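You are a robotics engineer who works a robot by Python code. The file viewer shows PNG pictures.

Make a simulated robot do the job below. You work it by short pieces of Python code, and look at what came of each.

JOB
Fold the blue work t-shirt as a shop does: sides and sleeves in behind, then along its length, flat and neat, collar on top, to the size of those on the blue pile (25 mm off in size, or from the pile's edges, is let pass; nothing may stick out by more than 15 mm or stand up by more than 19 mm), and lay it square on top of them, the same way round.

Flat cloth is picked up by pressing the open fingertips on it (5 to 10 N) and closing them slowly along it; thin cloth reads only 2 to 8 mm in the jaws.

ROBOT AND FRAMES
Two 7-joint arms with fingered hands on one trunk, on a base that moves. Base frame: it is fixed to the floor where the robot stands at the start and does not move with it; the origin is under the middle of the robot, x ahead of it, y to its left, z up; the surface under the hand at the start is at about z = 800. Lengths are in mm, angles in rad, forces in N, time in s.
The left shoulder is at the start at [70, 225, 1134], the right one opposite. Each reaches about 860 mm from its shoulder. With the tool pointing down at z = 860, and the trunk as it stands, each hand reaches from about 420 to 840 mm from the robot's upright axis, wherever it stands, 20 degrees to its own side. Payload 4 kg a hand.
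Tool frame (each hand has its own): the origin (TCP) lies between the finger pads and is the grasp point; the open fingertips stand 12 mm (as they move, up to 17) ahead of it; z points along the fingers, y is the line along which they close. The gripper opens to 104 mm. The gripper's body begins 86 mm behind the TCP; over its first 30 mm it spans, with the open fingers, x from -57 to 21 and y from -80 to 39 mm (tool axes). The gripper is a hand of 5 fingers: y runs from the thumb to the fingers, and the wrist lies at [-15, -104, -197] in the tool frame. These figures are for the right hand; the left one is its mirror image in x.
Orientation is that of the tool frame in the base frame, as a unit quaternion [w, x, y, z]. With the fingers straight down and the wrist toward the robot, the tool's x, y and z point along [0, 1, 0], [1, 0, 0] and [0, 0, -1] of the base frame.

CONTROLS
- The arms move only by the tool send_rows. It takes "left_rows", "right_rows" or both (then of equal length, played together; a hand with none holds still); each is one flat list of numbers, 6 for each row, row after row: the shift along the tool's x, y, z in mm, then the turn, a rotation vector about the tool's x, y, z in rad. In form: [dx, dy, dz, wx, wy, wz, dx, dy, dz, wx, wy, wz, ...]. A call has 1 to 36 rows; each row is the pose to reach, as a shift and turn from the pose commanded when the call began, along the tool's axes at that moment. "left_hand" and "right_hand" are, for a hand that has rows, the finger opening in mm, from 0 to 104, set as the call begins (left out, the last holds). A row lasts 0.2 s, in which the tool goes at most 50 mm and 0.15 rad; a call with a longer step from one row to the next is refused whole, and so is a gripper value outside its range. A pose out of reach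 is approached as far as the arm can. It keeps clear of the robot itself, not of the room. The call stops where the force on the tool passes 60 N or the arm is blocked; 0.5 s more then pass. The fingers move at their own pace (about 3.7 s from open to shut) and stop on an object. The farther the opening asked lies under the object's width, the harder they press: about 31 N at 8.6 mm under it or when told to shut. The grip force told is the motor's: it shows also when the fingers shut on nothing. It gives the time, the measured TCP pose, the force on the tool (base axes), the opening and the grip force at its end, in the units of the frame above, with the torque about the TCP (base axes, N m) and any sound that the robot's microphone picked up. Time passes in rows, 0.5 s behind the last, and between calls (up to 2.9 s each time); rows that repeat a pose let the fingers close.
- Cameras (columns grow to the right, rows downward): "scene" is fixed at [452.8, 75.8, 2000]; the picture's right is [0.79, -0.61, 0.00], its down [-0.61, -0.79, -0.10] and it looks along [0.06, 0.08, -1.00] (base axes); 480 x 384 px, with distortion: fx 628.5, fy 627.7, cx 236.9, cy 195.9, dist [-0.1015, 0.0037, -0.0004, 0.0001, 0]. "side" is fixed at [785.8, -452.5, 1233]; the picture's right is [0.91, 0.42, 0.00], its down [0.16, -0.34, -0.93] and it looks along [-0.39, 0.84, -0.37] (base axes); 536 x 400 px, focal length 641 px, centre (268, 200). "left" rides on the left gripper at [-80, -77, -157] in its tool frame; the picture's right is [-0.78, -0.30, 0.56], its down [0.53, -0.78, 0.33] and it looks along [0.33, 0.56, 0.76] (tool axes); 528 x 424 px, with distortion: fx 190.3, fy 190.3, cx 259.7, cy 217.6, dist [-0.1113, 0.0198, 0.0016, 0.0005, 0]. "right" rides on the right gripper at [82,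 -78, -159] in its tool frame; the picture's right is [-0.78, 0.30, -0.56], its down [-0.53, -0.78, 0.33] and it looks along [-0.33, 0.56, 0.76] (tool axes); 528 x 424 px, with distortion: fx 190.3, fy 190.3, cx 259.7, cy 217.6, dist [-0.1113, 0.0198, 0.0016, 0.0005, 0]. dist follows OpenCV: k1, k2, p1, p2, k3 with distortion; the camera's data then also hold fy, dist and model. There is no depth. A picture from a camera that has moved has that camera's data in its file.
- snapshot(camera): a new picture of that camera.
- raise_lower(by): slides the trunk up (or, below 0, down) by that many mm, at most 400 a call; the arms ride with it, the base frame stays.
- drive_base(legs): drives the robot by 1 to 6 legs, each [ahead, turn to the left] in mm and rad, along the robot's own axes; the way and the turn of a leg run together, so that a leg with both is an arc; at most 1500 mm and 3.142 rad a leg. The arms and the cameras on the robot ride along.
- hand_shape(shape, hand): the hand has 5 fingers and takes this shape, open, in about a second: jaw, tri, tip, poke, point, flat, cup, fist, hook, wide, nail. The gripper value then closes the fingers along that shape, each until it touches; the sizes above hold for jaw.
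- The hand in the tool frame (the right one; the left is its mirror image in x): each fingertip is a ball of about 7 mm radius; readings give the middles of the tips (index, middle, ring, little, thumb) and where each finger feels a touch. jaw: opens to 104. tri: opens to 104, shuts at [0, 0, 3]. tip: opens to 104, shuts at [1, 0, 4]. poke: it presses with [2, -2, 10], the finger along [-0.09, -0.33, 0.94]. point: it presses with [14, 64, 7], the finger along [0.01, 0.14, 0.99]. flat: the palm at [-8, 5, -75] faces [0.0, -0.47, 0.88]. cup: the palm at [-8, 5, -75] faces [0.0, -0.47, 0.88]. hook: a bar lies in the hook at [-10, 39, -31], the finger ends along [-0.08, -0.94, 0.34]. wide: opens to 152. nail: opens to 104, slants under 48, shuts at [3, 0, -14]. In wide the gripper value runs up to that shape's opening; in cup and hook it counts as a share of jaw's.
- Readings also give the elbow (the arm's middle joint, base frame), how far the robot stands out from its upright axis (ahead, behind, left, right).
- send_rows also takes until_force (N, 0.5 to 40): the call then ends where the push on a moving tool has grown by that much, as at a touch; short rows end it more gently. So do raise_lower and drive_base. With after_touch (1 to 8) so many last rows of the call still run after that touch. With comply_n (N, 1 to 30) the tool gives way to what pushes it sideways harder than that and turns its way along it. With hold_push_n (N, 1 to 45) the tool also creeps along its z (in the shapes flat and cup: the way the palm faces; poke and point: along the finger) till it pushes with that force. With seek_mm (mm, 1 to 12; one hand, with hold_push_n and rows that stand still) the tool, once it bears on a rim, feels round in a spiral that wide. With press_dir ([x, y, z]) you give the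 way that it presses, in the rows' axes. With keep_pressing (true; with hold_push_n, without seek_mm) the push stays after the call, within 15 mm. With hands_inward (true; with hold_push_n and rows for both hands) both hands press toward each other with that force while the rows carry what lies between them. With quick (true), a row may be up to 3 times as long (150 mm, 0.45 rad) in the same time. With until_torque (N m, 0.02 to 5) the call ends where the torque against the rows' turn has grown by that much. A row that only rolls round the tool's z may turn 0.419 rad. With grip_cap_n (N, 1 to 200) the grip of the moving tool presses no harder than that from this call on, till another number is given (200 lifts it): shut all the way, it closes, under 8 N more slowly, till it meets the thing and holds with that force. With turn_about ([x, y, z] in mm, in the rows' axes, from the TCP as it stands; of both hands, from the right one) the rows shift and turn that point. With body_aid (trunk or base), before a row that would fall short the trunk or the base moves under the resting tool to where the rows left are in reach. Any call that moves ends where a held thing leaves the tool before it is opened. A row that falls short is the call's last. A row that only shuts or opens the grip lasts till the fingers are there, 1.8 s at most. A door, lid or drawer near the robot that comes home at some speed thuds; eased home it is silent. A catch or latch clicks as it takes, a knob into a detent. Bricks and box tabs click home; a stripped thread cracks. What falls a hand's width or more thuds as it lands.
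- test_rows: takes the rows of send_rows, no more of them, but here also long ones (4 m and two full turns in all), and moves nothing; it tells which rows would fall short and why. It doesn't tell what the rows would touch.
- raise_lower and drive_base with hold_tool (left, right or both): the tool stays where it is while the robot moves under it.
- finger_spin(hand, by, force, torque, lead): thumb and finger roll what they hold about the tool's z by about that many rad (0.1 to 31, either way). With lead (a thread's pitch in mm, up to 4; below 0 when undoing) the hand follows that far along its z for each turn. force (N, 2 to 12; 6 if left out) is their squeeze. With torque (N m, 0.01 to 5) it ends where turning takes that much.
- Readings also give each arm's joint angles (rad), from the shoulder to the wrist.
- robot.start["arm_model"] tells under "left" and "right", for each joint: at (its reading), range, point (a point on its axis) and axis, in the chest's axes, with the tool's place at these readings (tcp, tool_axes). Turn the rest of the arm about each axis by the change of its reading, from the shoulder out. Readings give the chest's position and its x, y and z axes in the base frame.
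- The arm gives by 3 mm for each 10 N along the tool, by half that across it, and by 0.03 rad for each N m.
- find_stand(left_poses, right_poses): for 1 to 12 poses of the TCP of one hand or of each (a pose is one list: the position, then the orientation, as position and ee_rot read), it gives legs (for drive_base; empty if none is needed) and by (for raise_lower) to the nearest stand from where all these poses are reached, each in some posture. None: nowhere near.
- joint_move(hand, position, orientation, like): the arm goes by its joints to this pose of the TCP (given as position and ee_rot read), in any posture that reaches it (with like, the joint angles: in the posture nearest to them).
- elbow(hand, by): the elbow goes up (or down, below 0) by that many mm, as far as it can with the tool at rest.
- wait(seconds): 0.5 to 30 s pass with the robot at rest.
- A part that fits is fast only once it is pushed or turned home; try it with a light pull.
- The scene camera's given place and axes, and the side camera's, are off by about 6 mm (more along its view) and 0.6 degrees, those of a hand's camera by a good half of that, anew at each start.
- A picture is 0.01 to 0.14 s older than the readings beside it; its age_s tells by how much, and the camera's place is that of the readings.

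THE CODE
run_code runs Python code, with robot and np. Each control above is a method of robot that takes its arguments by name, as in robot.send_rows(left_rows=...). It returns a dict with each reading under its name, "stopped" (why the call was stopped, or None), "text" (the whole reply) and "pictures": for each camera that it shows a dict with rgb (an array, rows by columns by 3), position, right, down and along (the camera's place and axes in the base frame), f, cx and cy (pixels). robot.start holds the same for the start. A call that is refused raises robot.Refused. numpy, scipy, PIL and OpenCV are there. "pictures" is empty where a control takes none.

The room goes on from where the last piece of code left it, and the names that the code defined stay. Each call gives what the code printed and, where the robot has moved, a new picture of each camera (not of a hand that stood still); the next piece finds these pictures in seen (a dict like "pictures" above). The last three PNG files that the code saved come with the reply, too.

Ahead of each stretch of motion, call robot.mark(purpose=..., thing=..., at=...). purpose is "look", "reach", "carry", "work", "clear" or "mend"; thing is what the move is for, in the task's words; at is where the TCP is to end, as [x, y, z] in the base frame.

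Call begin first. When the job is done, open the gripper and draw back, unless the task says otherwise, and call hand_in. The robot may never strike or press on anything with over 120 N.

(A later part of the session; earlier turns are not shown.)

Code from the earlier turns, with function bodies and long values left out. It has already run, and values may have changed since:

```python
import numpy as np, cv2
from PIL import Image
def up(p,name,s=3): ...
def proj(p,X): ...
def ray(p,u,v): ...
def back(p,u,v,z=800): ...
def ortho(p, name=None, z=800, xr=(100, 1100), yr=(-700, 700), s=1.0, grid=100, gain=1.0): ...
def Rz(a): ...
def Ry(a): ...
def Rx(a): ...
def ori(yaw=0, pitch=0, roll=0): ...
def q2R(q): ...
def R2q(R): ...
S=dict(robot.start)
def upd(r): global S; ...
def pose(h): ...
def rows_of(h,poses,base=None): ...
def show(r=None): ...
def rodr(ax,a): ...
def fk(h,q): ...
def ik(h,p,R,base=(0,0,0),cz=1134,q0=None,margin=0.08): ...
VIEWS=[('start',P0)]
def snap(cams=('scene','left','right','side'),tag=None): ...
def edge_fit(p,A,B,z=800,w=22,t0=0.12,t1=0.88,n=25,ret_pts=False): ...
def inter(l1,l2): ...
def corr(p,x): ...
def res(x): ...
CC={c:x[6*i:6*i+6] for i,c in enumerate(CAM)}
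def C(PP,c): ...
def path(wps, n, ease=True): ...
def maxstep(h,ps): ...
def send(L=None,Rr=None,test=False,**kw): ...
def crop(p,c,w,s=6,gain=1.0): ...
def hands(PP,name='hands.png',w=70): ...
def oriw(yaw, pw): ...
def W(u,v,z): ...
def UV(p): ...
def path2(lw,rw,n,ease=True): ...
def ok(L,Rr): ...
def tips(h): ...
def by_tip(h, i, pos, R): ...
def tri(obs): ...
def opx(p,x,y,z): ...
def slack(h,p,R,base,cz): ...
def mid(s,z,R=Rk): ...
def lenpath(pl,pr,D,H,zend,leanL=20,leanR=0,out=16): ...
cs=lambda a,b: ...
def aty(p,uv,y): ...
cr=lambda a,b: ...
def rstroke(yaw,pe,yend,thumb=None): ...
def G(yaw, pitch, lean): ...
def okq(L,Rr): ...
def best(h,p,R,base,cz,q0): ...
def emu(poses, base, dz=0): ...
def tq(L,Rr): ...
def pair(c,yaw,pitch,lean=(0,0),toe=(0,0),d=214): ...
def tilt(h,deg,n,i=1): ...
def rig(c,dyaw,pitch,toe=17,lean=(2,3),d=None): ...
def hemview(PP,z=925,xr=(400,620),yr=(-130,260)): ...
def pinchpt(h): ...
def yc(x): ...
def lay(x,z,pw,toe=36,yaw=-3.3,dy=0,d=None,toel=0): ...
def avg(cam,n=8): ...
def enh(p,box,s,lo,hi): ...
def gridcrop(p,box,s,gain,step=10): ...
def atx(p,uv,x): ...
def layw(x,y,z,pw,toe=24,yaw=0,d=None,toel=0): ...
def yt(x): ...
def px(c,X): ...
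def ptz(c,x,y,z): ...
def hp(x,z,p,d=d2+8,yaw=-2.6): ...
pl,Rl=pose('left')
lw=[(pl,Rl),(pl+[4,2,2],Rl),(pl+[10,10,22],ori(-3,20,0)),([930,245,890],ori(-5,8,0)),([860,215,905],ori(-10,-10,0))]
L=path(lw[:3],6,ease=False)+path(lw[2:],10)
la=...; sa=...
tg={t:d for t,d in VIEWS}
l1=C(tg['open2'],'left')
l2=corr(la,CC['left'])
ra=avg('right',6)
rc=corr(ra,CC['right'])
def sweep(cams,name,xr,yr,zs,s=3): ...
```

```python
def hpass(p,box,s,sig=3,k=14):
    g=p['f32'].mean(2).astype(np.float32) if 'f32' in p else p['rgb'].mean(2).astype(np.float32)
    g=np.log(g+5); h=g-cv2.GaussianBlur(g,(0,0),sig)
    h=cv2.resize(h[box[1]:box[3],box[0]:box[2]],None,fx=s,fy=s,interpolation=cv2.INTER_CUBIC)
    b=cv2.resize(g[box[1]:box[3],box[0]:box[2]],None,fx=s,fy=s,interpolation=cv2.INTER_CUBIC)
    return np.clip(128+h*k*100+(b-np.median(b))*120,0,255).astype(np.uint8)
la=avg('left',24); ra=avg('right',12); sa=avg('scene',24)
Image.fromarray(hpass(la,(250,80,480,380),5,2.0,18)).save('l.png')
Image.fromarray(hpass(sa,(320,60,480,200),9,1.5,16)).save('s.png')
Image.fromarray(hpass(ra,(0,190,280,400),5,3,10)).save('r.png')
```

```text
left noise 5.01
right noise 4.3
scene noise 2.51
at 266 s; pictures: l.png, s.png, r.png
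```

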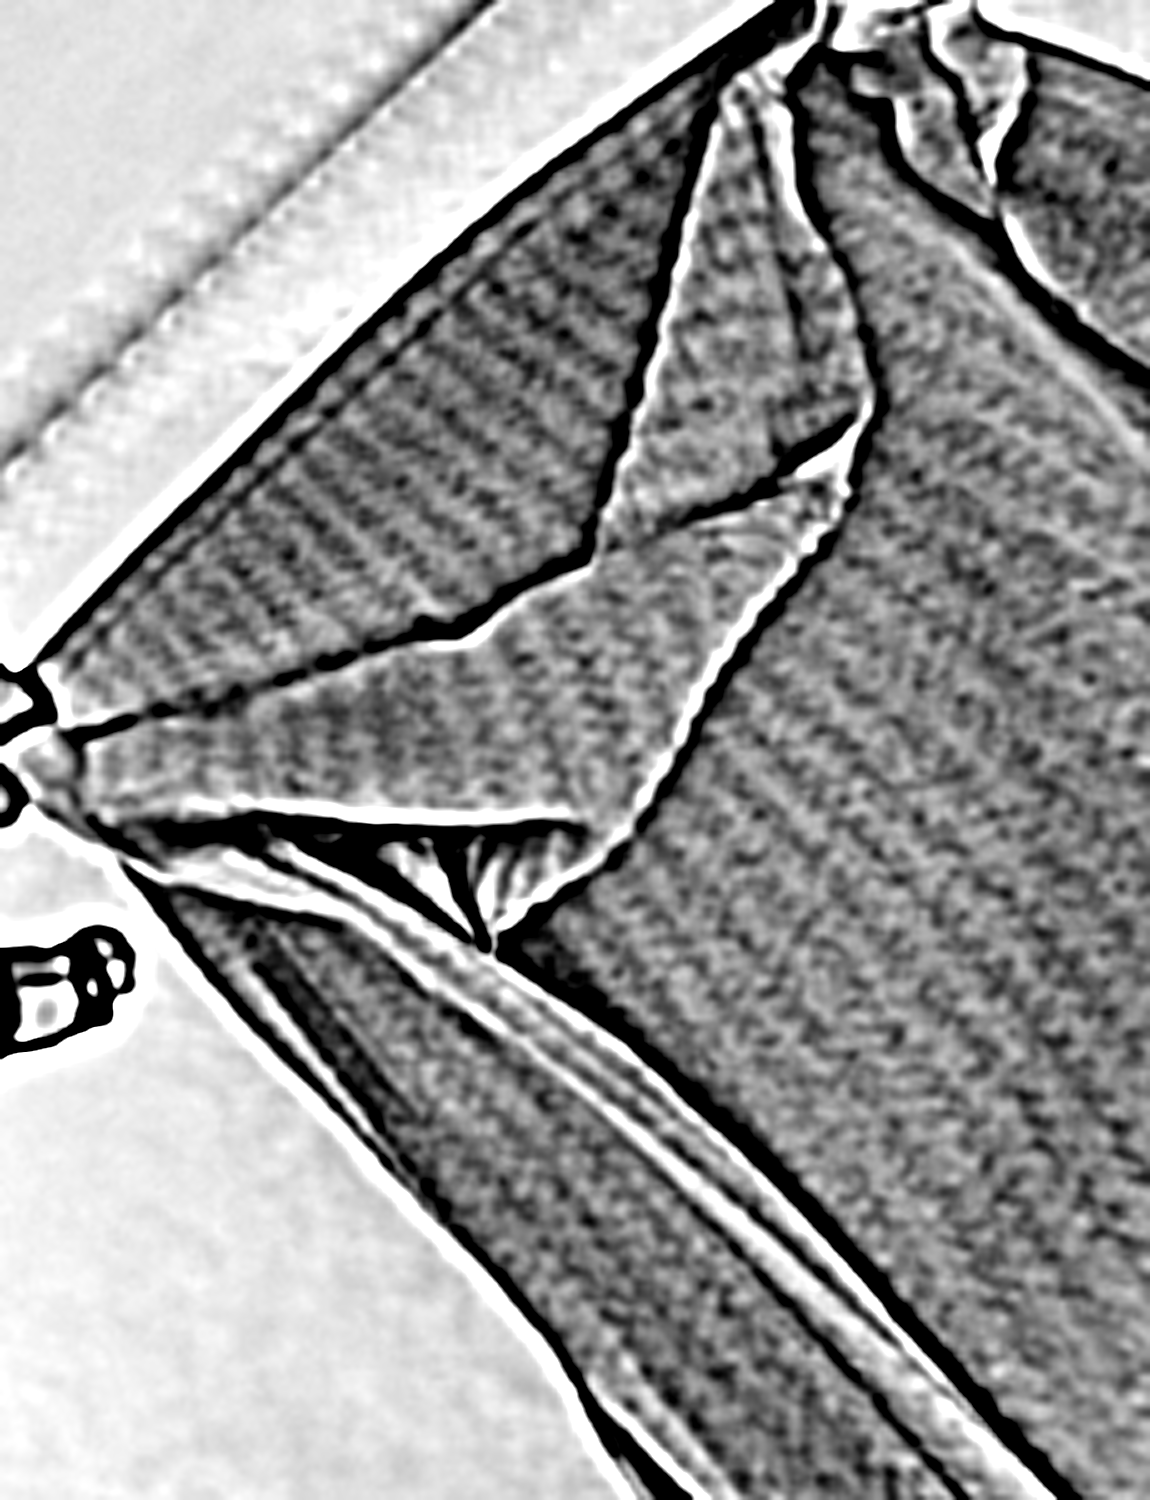

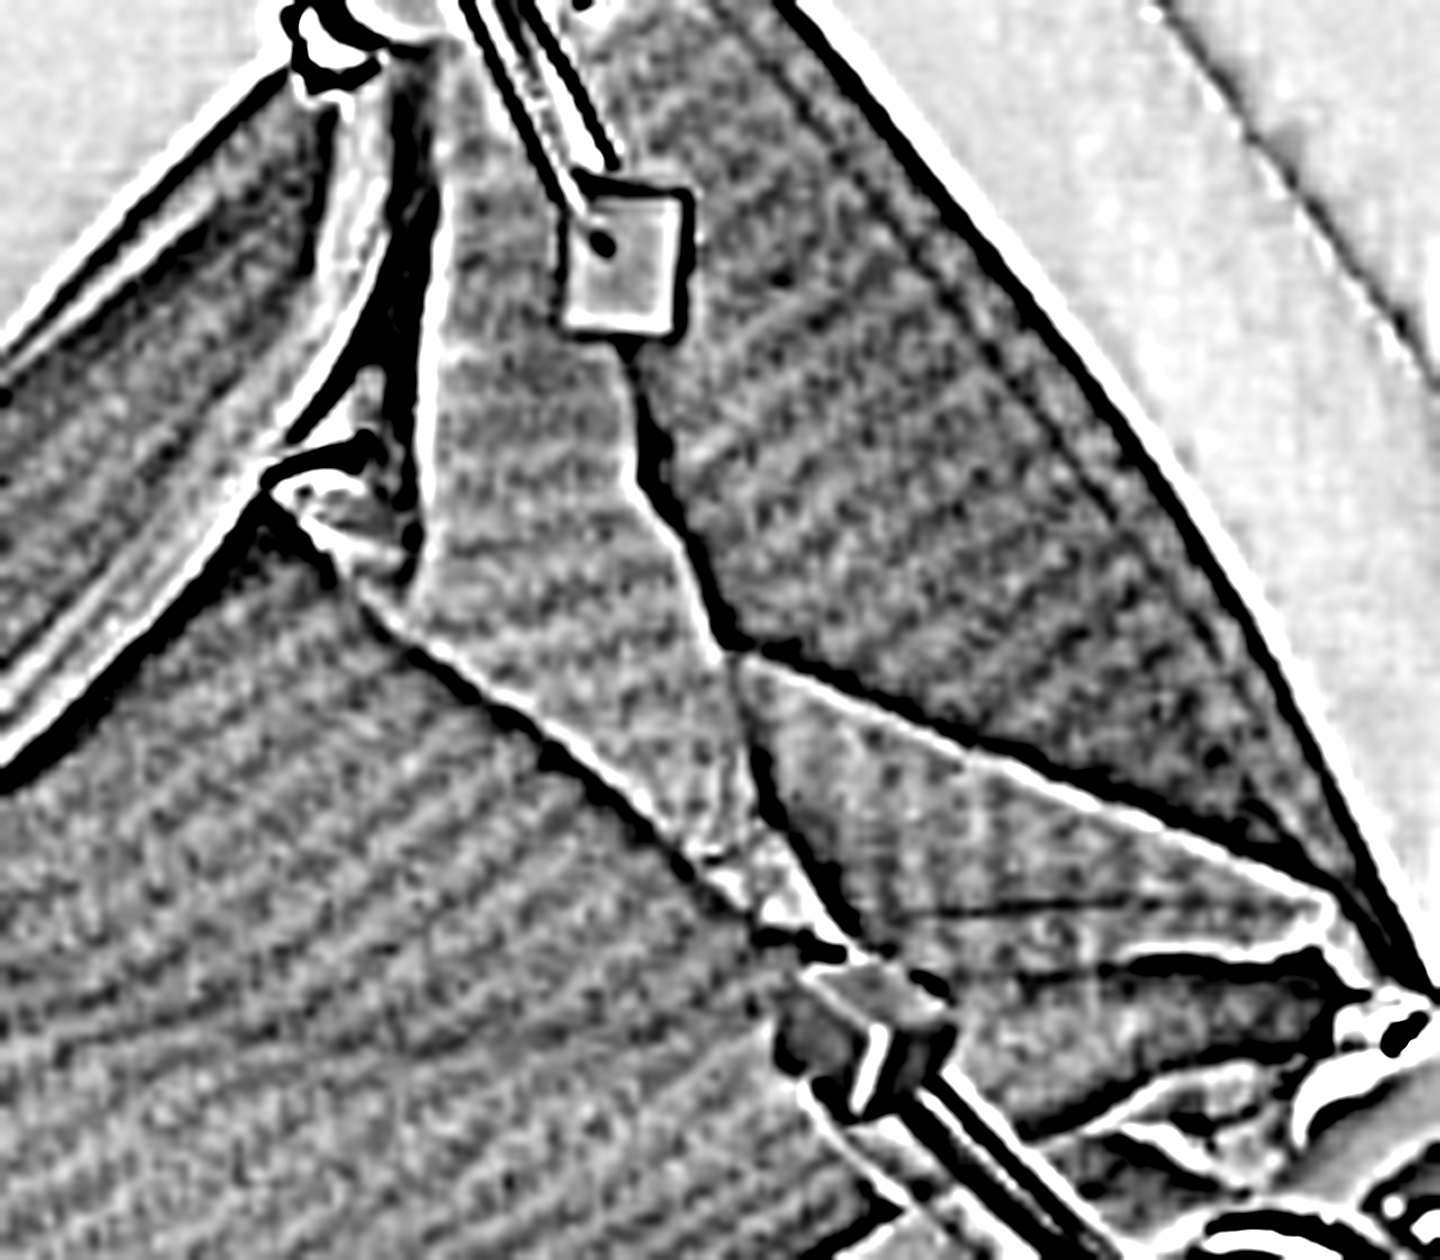

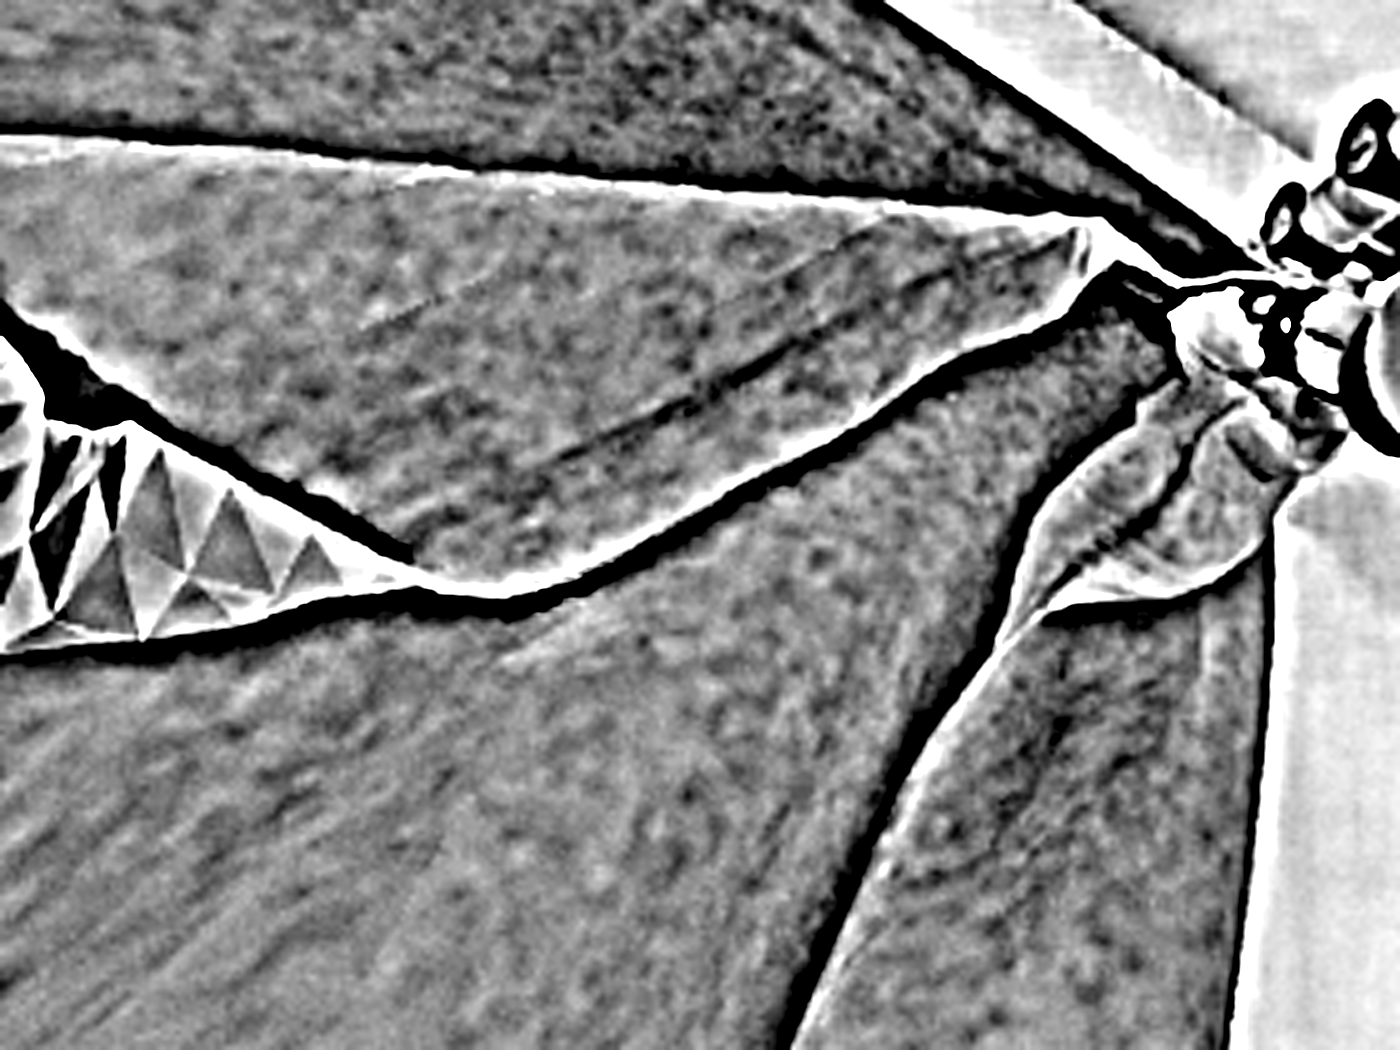

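```python
robot.mark(purpose='mend',thing='hem of the blue t-shirt',at=[892,178,820])
Rl=ori(-34,-18,0); n=Rz(-34)@np.array([1,0,0.])
rim=np.array([897,174,0.])
f=rim+n*12; f[2]=811.5
mid=(np.array(S['left_fingertips'][0])+np.array(S['left_fingertips'][1]))/2
a=(f-Rl@mid,Rl); print(a[0],np.round(a[0]+np.array(S['left_fingertips'])@Rl.T))
L=path([pose('left'),(a[0]+[0,0,40],Rl),a],12)
print(slack('left',*a,(183.3,101.3,-2),1309))
ok(L,None)
```

```text
[889.32246472 175.80115268 822.26310982] [[902. 161. 812.]
 [912. 174. 811.]
 [923. 186. 815.]
 [936. 196. 826.]
 [870. 189. 827.]]
671
['left hand would fall short: row 7, 8, 9, 10, 11, 12 (row 7: the arm is stretched; short by 5.0 mm and 0.035 rad; the last pose is in reach with the trunk moved by -100.0 mm; with body_aid the robot looks for a place from which the rows are in reach)'] [(np.float64(10.9), 0.067)]
at 266 s; pictures: scene, side
```

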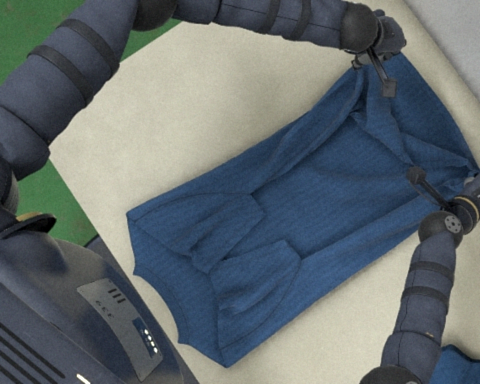

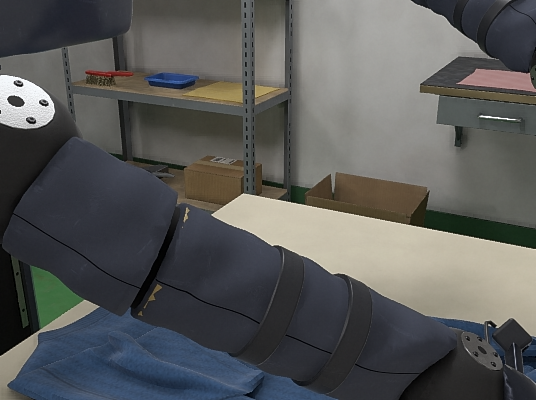

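```python
PP=snap(tag='ctx3')
show()
print(tips('left'),tips('right'))
a=corr(avg('scene',6),CC['scene'])
ortho(a,'o.png',z=806,xr=(200,1050),yr=(-620,450),s=1.0,grid=100,gain=1.3)
Image.fromarray(np.hstack([up(PP['left'],2) if False else PP['left']['rgb'],PP['right']['rgb']])).resize((1584,636),Image.LANCZOS).save('h.png')
Image.fromarray(PP['side']['rgb']).resize((1072,800),Image.LANCZOS).save('s.png')
```

```text
stopped: None t 266.4 base [183.3, 101.3, -0.034] chest [185.5, 99.3, 1309.2]
left [860.1, 214.6, 906.2] ypr [-10.   -9.9  -0.2] F [0.4, -2.0, -1.3] w 31.0 gf 0.0 elbow [565.0, 423.0, 1222.0]
right [928.6, -86.6, 827.7] ypr [-2.4 23.8 -0.1] F [-2.8, -1.9, -0.5] w 0.0 gf 31.3 elbow [508.0, -207.0, 1121.0]
[[879.1 205.7 898.6]
 [882.8 221.9 897.9]
 [887.1 237.7 902. ]
 [893.3 252.1 913.6]
 [837.  218.9 907.2]] [[ 936.   -79.7  825.2]
 [ 933.3  -95.1  824.8]
 [ 926.3 -114.5  827.6]
 [ 923.5 -130.2  839.4]
 [ 923.7  -85.9  822.3]]
scene noise 2.26
at 266 s; pictures: o.png, h.png, s.png
```

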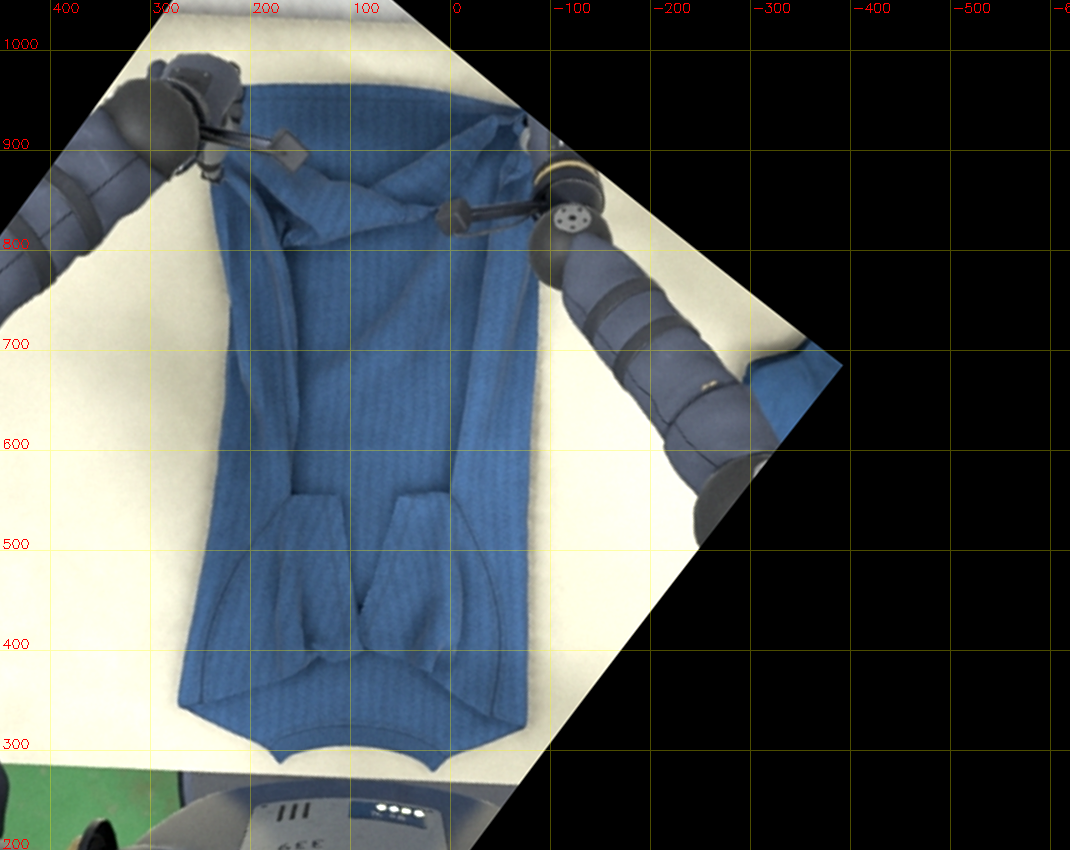

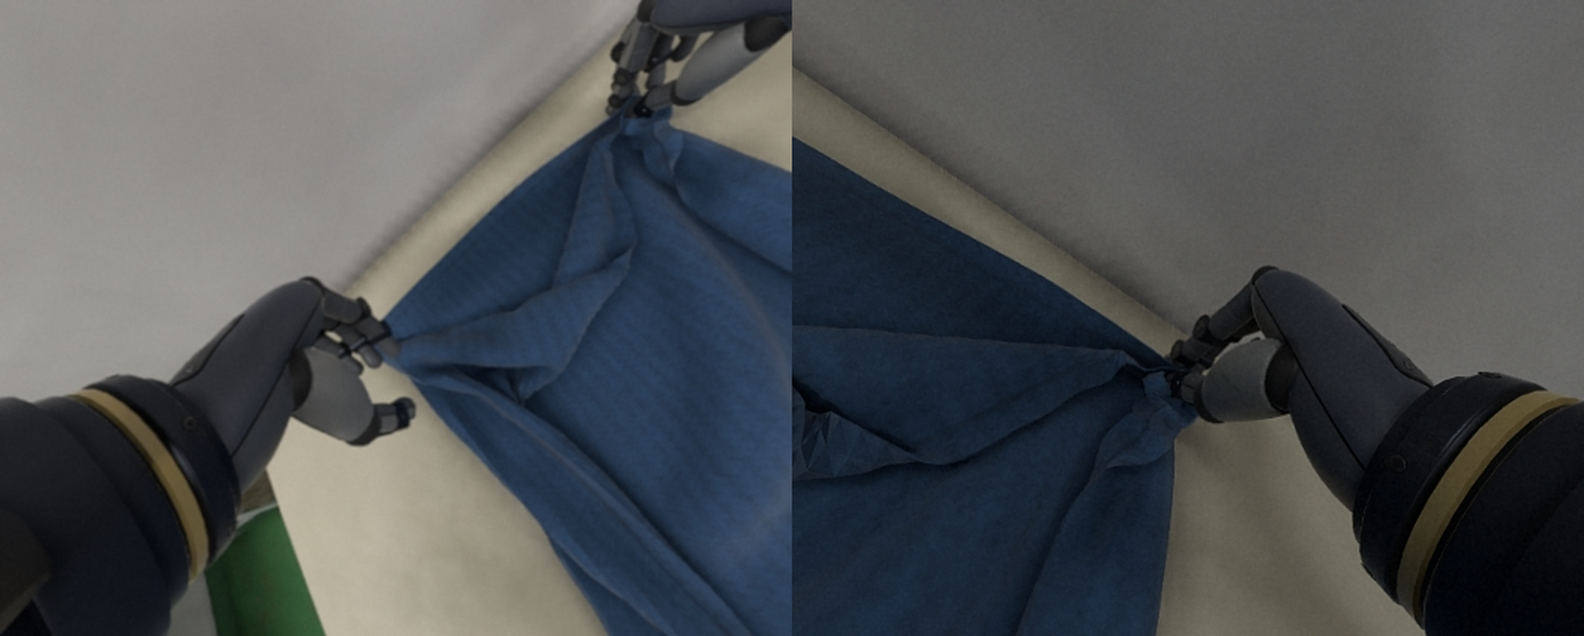

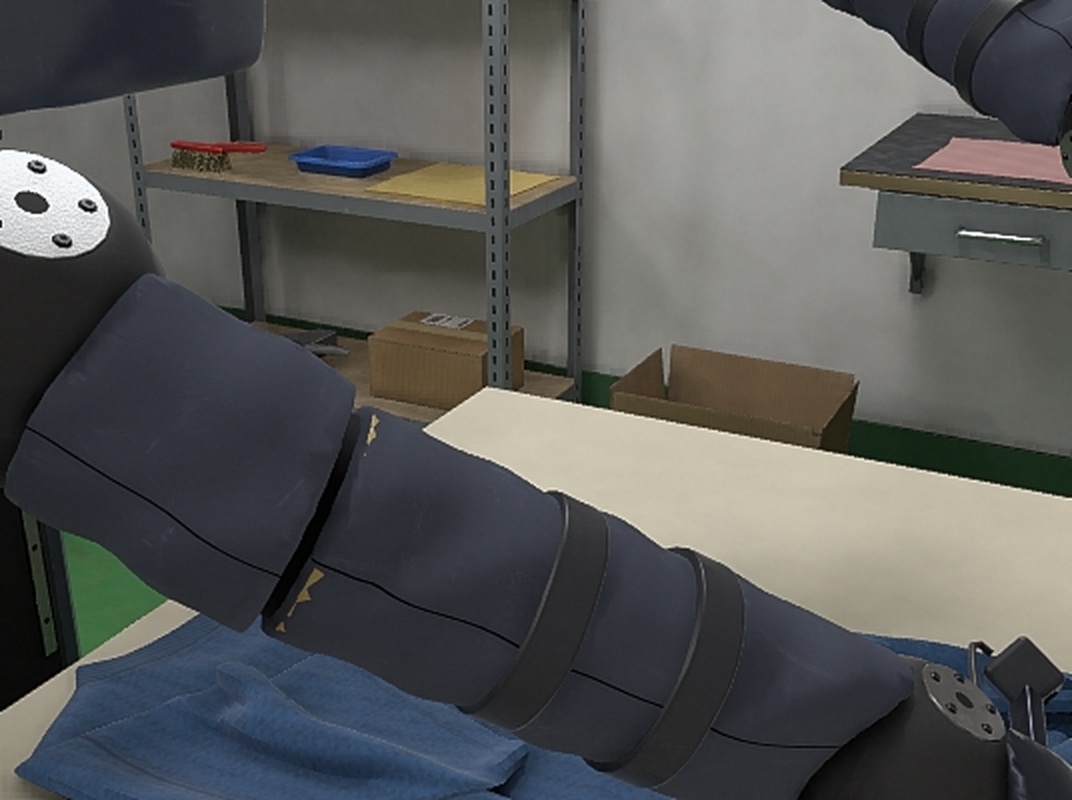

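```python
Ra=ori(-34,-18,0)
pa=np.array([889.3,175.8,822.3])
b0=S['robot x, y, heading']; base=(b0[0],b0[1],np.degrees(b0[2]))
for dz in (0,-80,-120,-160,-200):
    print(dz,[slack('left',p,R,base,1309.2+dz) for p,R in [(pa,Ra),([950,315,840],ori(-20,10,0)),([950,315,840],ori(-34,0,0)),([950,120,830],ori(-30,10,0))]], slack('right',*pose('right'),base,1309.2+dz))
print(S['left_fingertips'])
print(np.round(pa+np.array(S['left_fingertips'])@Ra.T,1))
pl=C(PP,'left'); pr=C(PP,'right')
Image.fromarray(np.vstack([ortho(corr(avg('left',6),CC['left']),None,z=815,xr=(760,1000),yr=(-120,280),s=3,grid=50,gain=1.8),ortho(corr(avg('right',6),CC['right']),None,z=815,xr=(760,1000),yr=(-120,280),s=3,grid=50,gain=2.8)])).save('o.png')
```

```text
0 [672, 640, 672, 665] 614
-80 [644, 607, 644, 632] 573
-120 [634, 594, 633, 619] 556
-160 [625, 584, 625, 608] 541
-200 [620, 576, 619, 600] 529
[[-5.5, 21.3, 4.0], [11.1, 22.2, 4.5], [27.4, 23.0, 0.1], [42.6, 24.6, -12.0], [0.3, -23.3, 3.1]]
[[902.  160.6 811.9]
 [911.9 174.  811.2]
 [922.7 186.3 815.1]
 [935.6 196.  826.1]
 [870.3 189.  826.6]]
left noise 3.12
right noise 2.08
at 266 s; pictures: o.png
```

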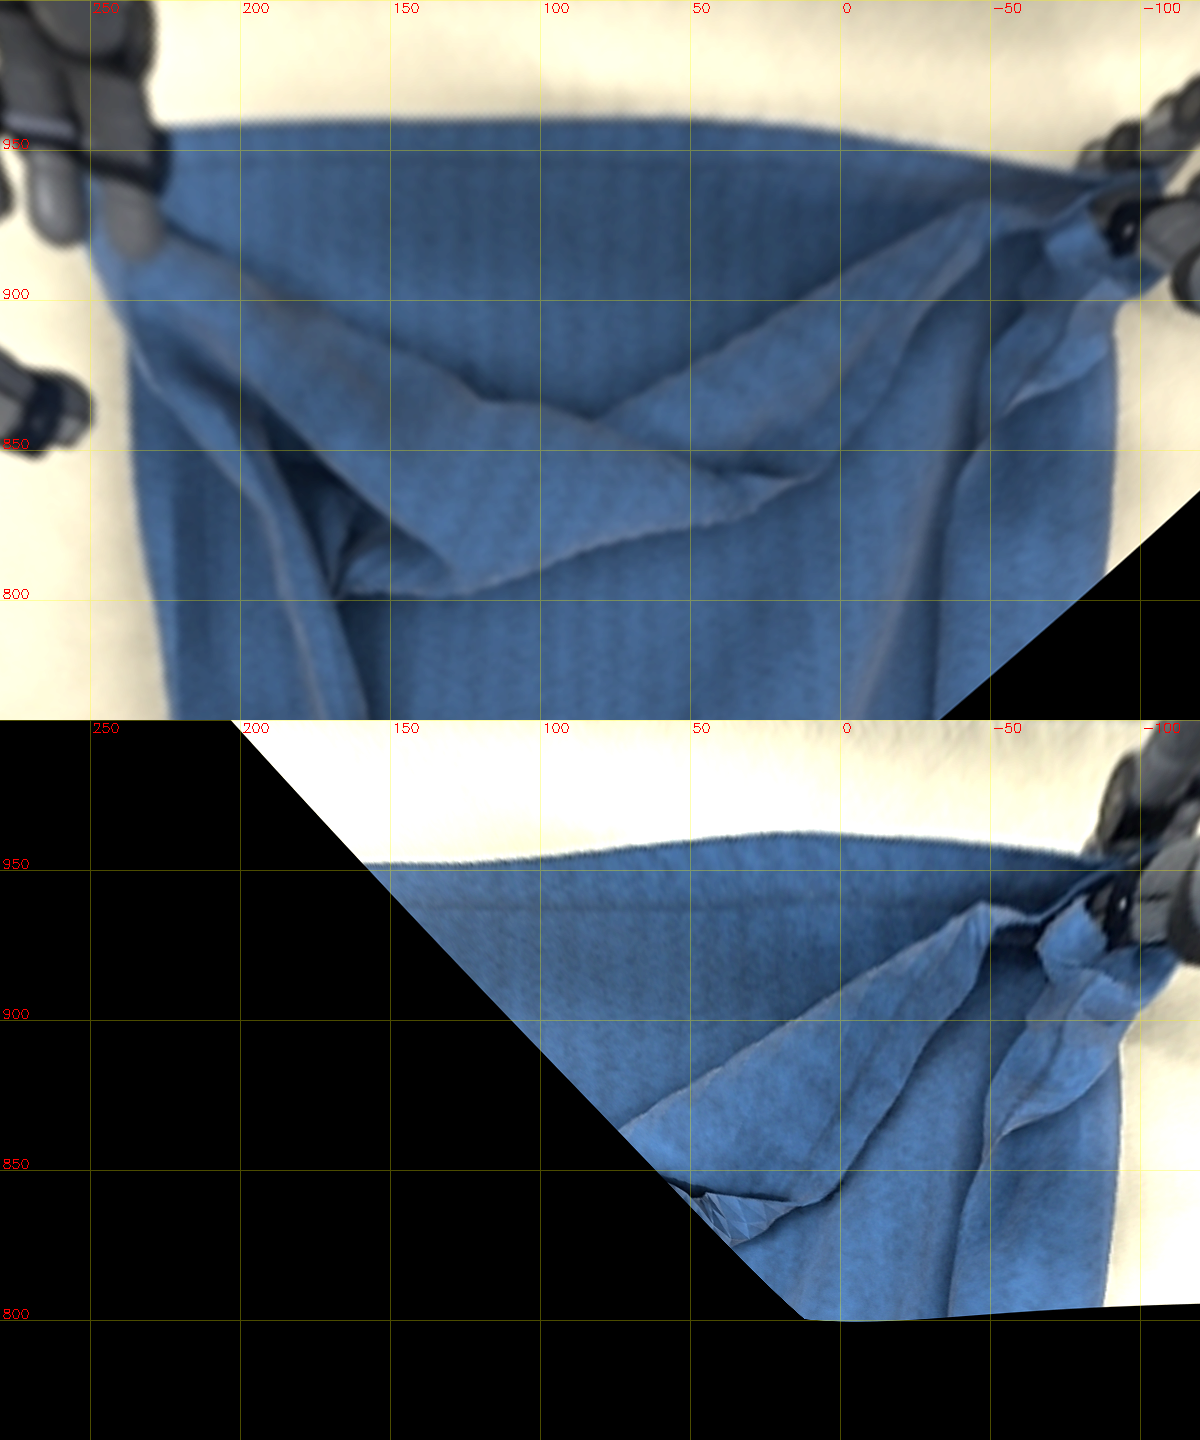

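```python
robot.mark(purpose='mend',thing='slumped hem of the blue t-shirt',at=[889,176,822])
r=upd(robot.raise_lower(by=-170,hold_tool='both')); show(r)
pL,RL=pose('left')
L=path([(pL,RL),(pa+[-4,6,28],Ra),(pa,Ra)],9)
print(tq(L,None))
```

```text
stopped: None t 269.3 base [183.3, 101.3, -0.034] chest [185.7, 99.2, 1142.7]
left [860.5, 215.0, 906.8] ypr [ -9.9 -10.   -0.1] F [-0.6, -2.0, -0.6] w 31.0 gf 0.1 elbow [566.0, 452.0, 1139.0]
right [929.4, -87.2, 828.4] ypr [-2.4 23.8 -0.1] F [-1.1, -1.6, -2.1] w 0.0 gf 30.9 elbow [521.0, -286.0, 1042.0]
['every row is in reach']
at 269 s; pictures: scene, side
```

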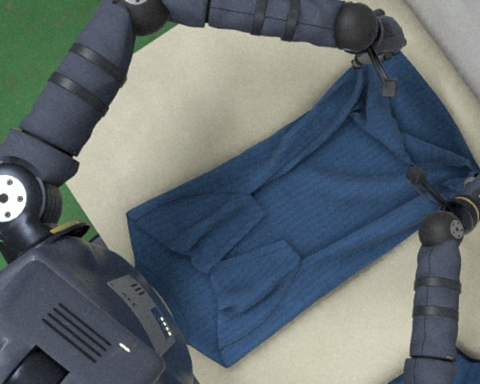

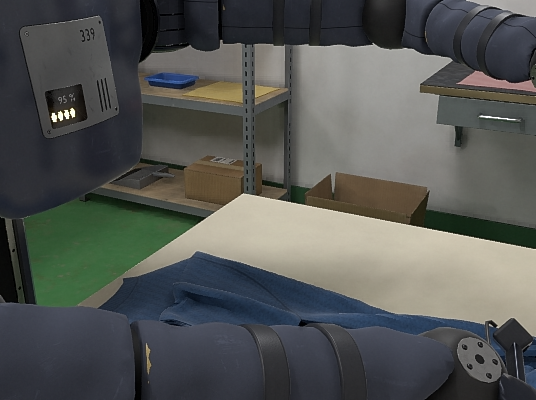

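```python
r=send(L,None)
print(tips('left'))
PP=snap(tag='rim')
Image.fromarray(np.hstack([crop(PP['left'],(280,240),90,4,1.8),crop(PP['right'],(60,235),90,4,2.6)])).save('x.png')
```

```text
stopped: None t 271.7 base [183.3, 101.3, -0.034] chest [185.5, 99.2, 1142.8]
left [888.5, 174.9, 821.3] ypr [-34.1 -18.2  -0.1] F [-1.1, -2.4, 0.0] w 31.0 gf 0.1 elbow [588.0, 340.0, 1086.0]
right [929.0, -86.7, 827.5] ypr [-2.4 23.8 -0.1] F [-1.1, -1.7, -1.4] w 0.0 gf 31.0 elbow [521.0, -286.0, 1042.0]
[[901.1 159.7 810.9]
 [911.  173.1 810.1]
 [921.9 185.4 814. ]
 [934.8 195.  824.9]
 [869.5 188.1 825.6]]
at 272 s; pictures: scene, left, side, x.png
```

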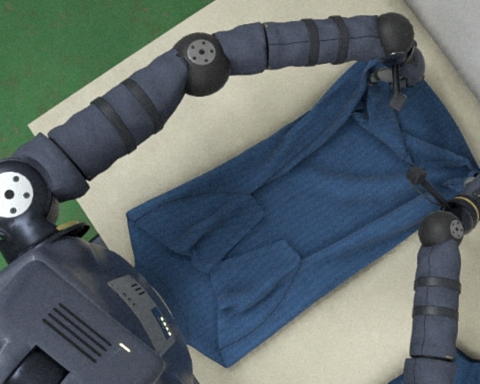

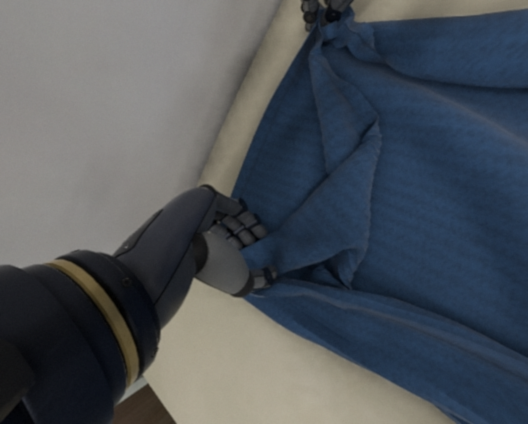

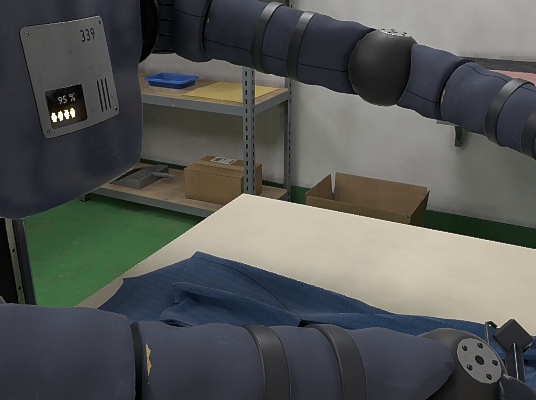

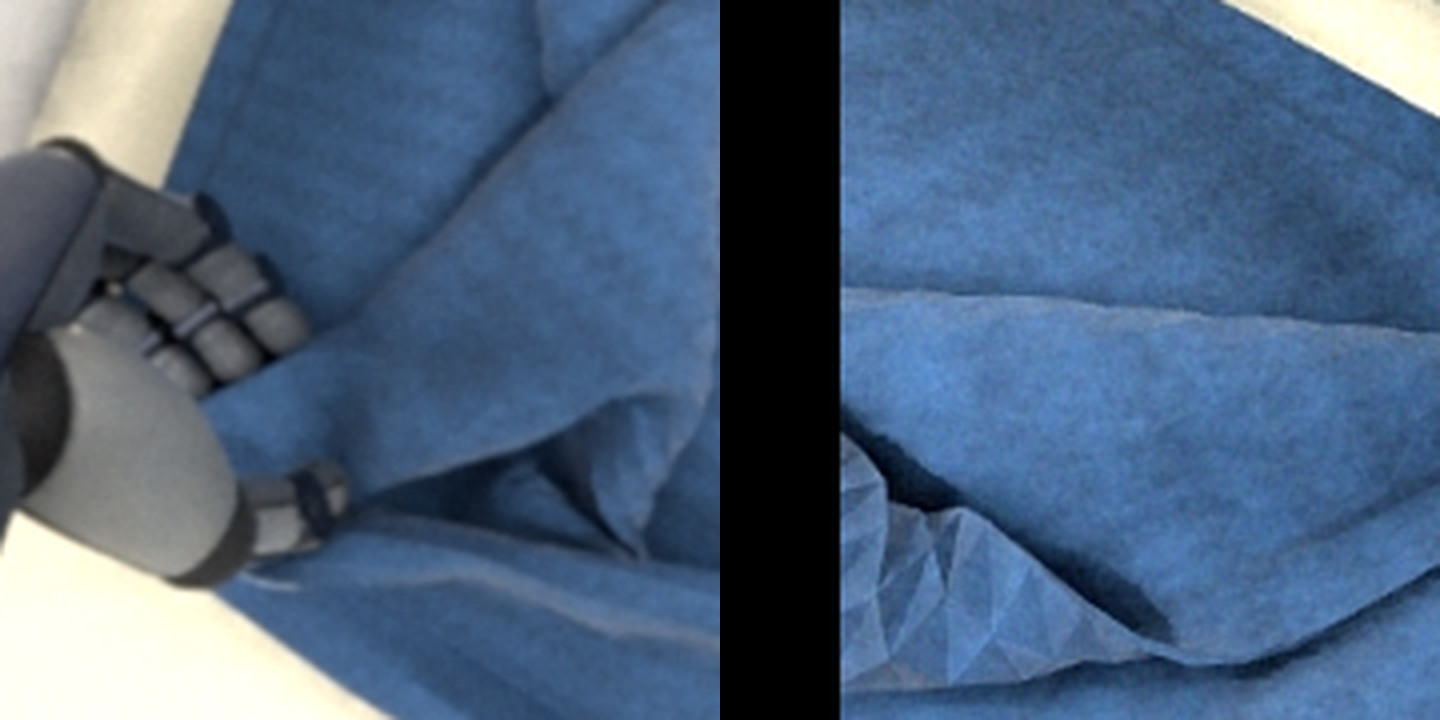

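```python
p,R=pose('left')
q=p-10*R[:,1]
L=path([(p,R),(q,R)],6,ease=False)+[(q,R)]*3
r=send(L,None,left_hand=0)
p,R=pose('left')
L=path([(p,R),(p+[12,18,32],ori(-30,-10,0))],5)
r=send(L,None)
PP=snap(tag='rim2')
up(PP['left'],'x.png',3)
```

```text
stopped: None t 274.1 base [183.3, 101.3, -0.034] chest [185.5, 99.2, 1142.8]
left [881.0, 180.8, 824.6] ypr [-34.  -18.2  -0.1] F [-1.0, -2.0, -0.3] w 0.0 gf 31.3 elbow [586.0, 359.0, 1088.0]
right [929.0, -86.8, 827.5] ypr [-2.4 23.8 -0.1] F [-1.1, -1.6, -1.4] w 0.0 gf 31.1 elbow [521.0, -286.0, 1042.0]
stopped: None t 275.6 base [183.3, 101.3, -0.034] chest [185.4, 99.3, 1140.8]
left [892.9, 198.8, 856.5] ypr [-29.9  -9.9  -0.4] F [0.1, -2.8, 0.3] w 0.0 gf 31.5 elbow [579.0, 410.0, 1101.0]
right [929.1, -86.8, 827.8] ypr [-2.4 23.9 -0.1] F [-1.1, -1.8, -1.6] w 0.0 gf 30.7 elbow [521.0, -286.0, 1041.0]
at 276 s; pictures: scene, left, side, x.png
```

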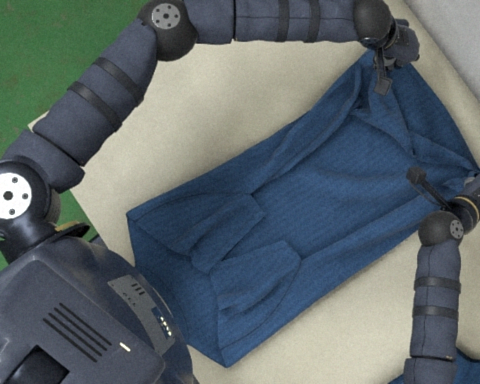

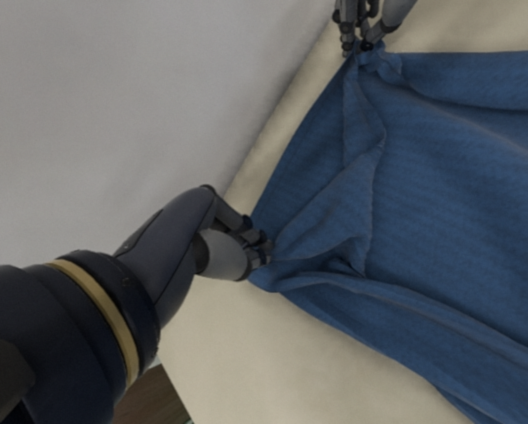

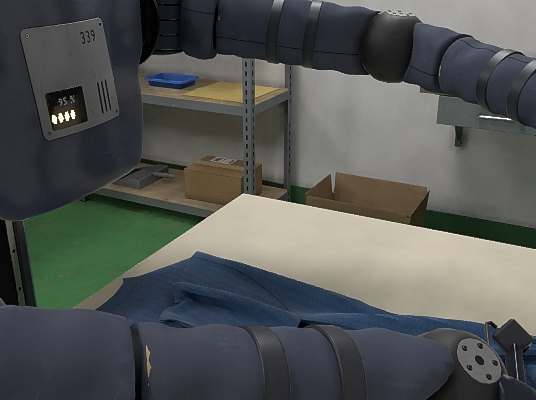

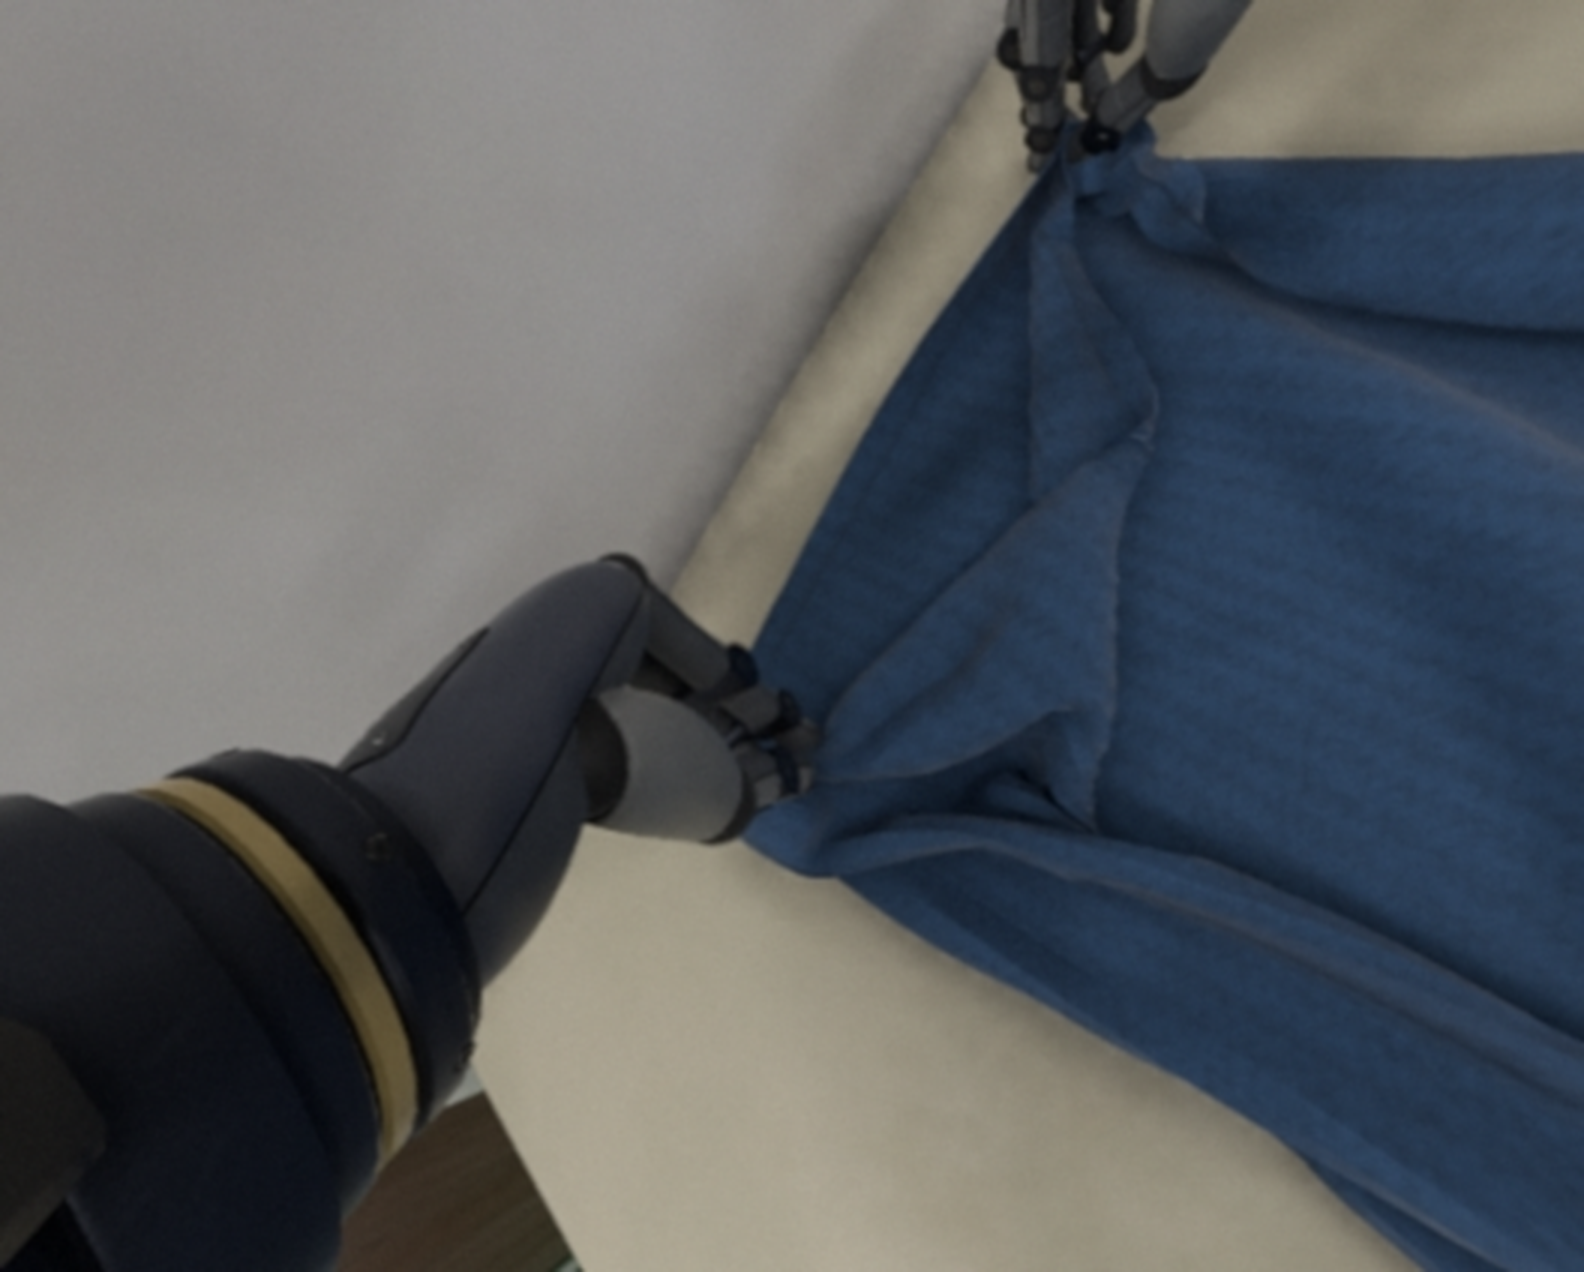

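```python
robot.mark(purpose='mend',thing='slumped hem of the blue t-shirt',at=[948,295,850])
p,R=pose('left')
L=path([(p,R),([925,245,862],ori(-22,0,0)),([948,295,850],ori(-12,10,0))],11)
if ok(L,None):
    r=send(L,None)
PP=snap(tag='rim3')
up(PP['left'],'x.png',3)
up(PP['right'],'y.png',2)
ortho(C(PP,'scene'),'o.png',z=810,xr=(250,1050),yr=(-250,450),s=1.3,grid=100,gain=1.4)
```

```text
['every row is in reach'] [(np.float64(12.5), 0.055)]
stopped: None t 278.7 base [183.3, 101.3, -0.034] chest [185.5, 99.4, 1140.6]
left [947.9, 294.7, 850.1] ypr [-12.1  10.    0. ] F [0.8, -0.7, 1.0] w 0.0 gf 30.9 elbow [547.0, 481.0, 1085.0]
right [929.1, -86.3, 827.6] ypr [-2.3 23.7 -0.1] F [-0.8, -0.4, -1.5] w 0.0 gf 30.8 elbow [521.0, -286.0, 1041.0]
at 279 s; pictures: scene, left, side, x.png, y.png, o.png
```

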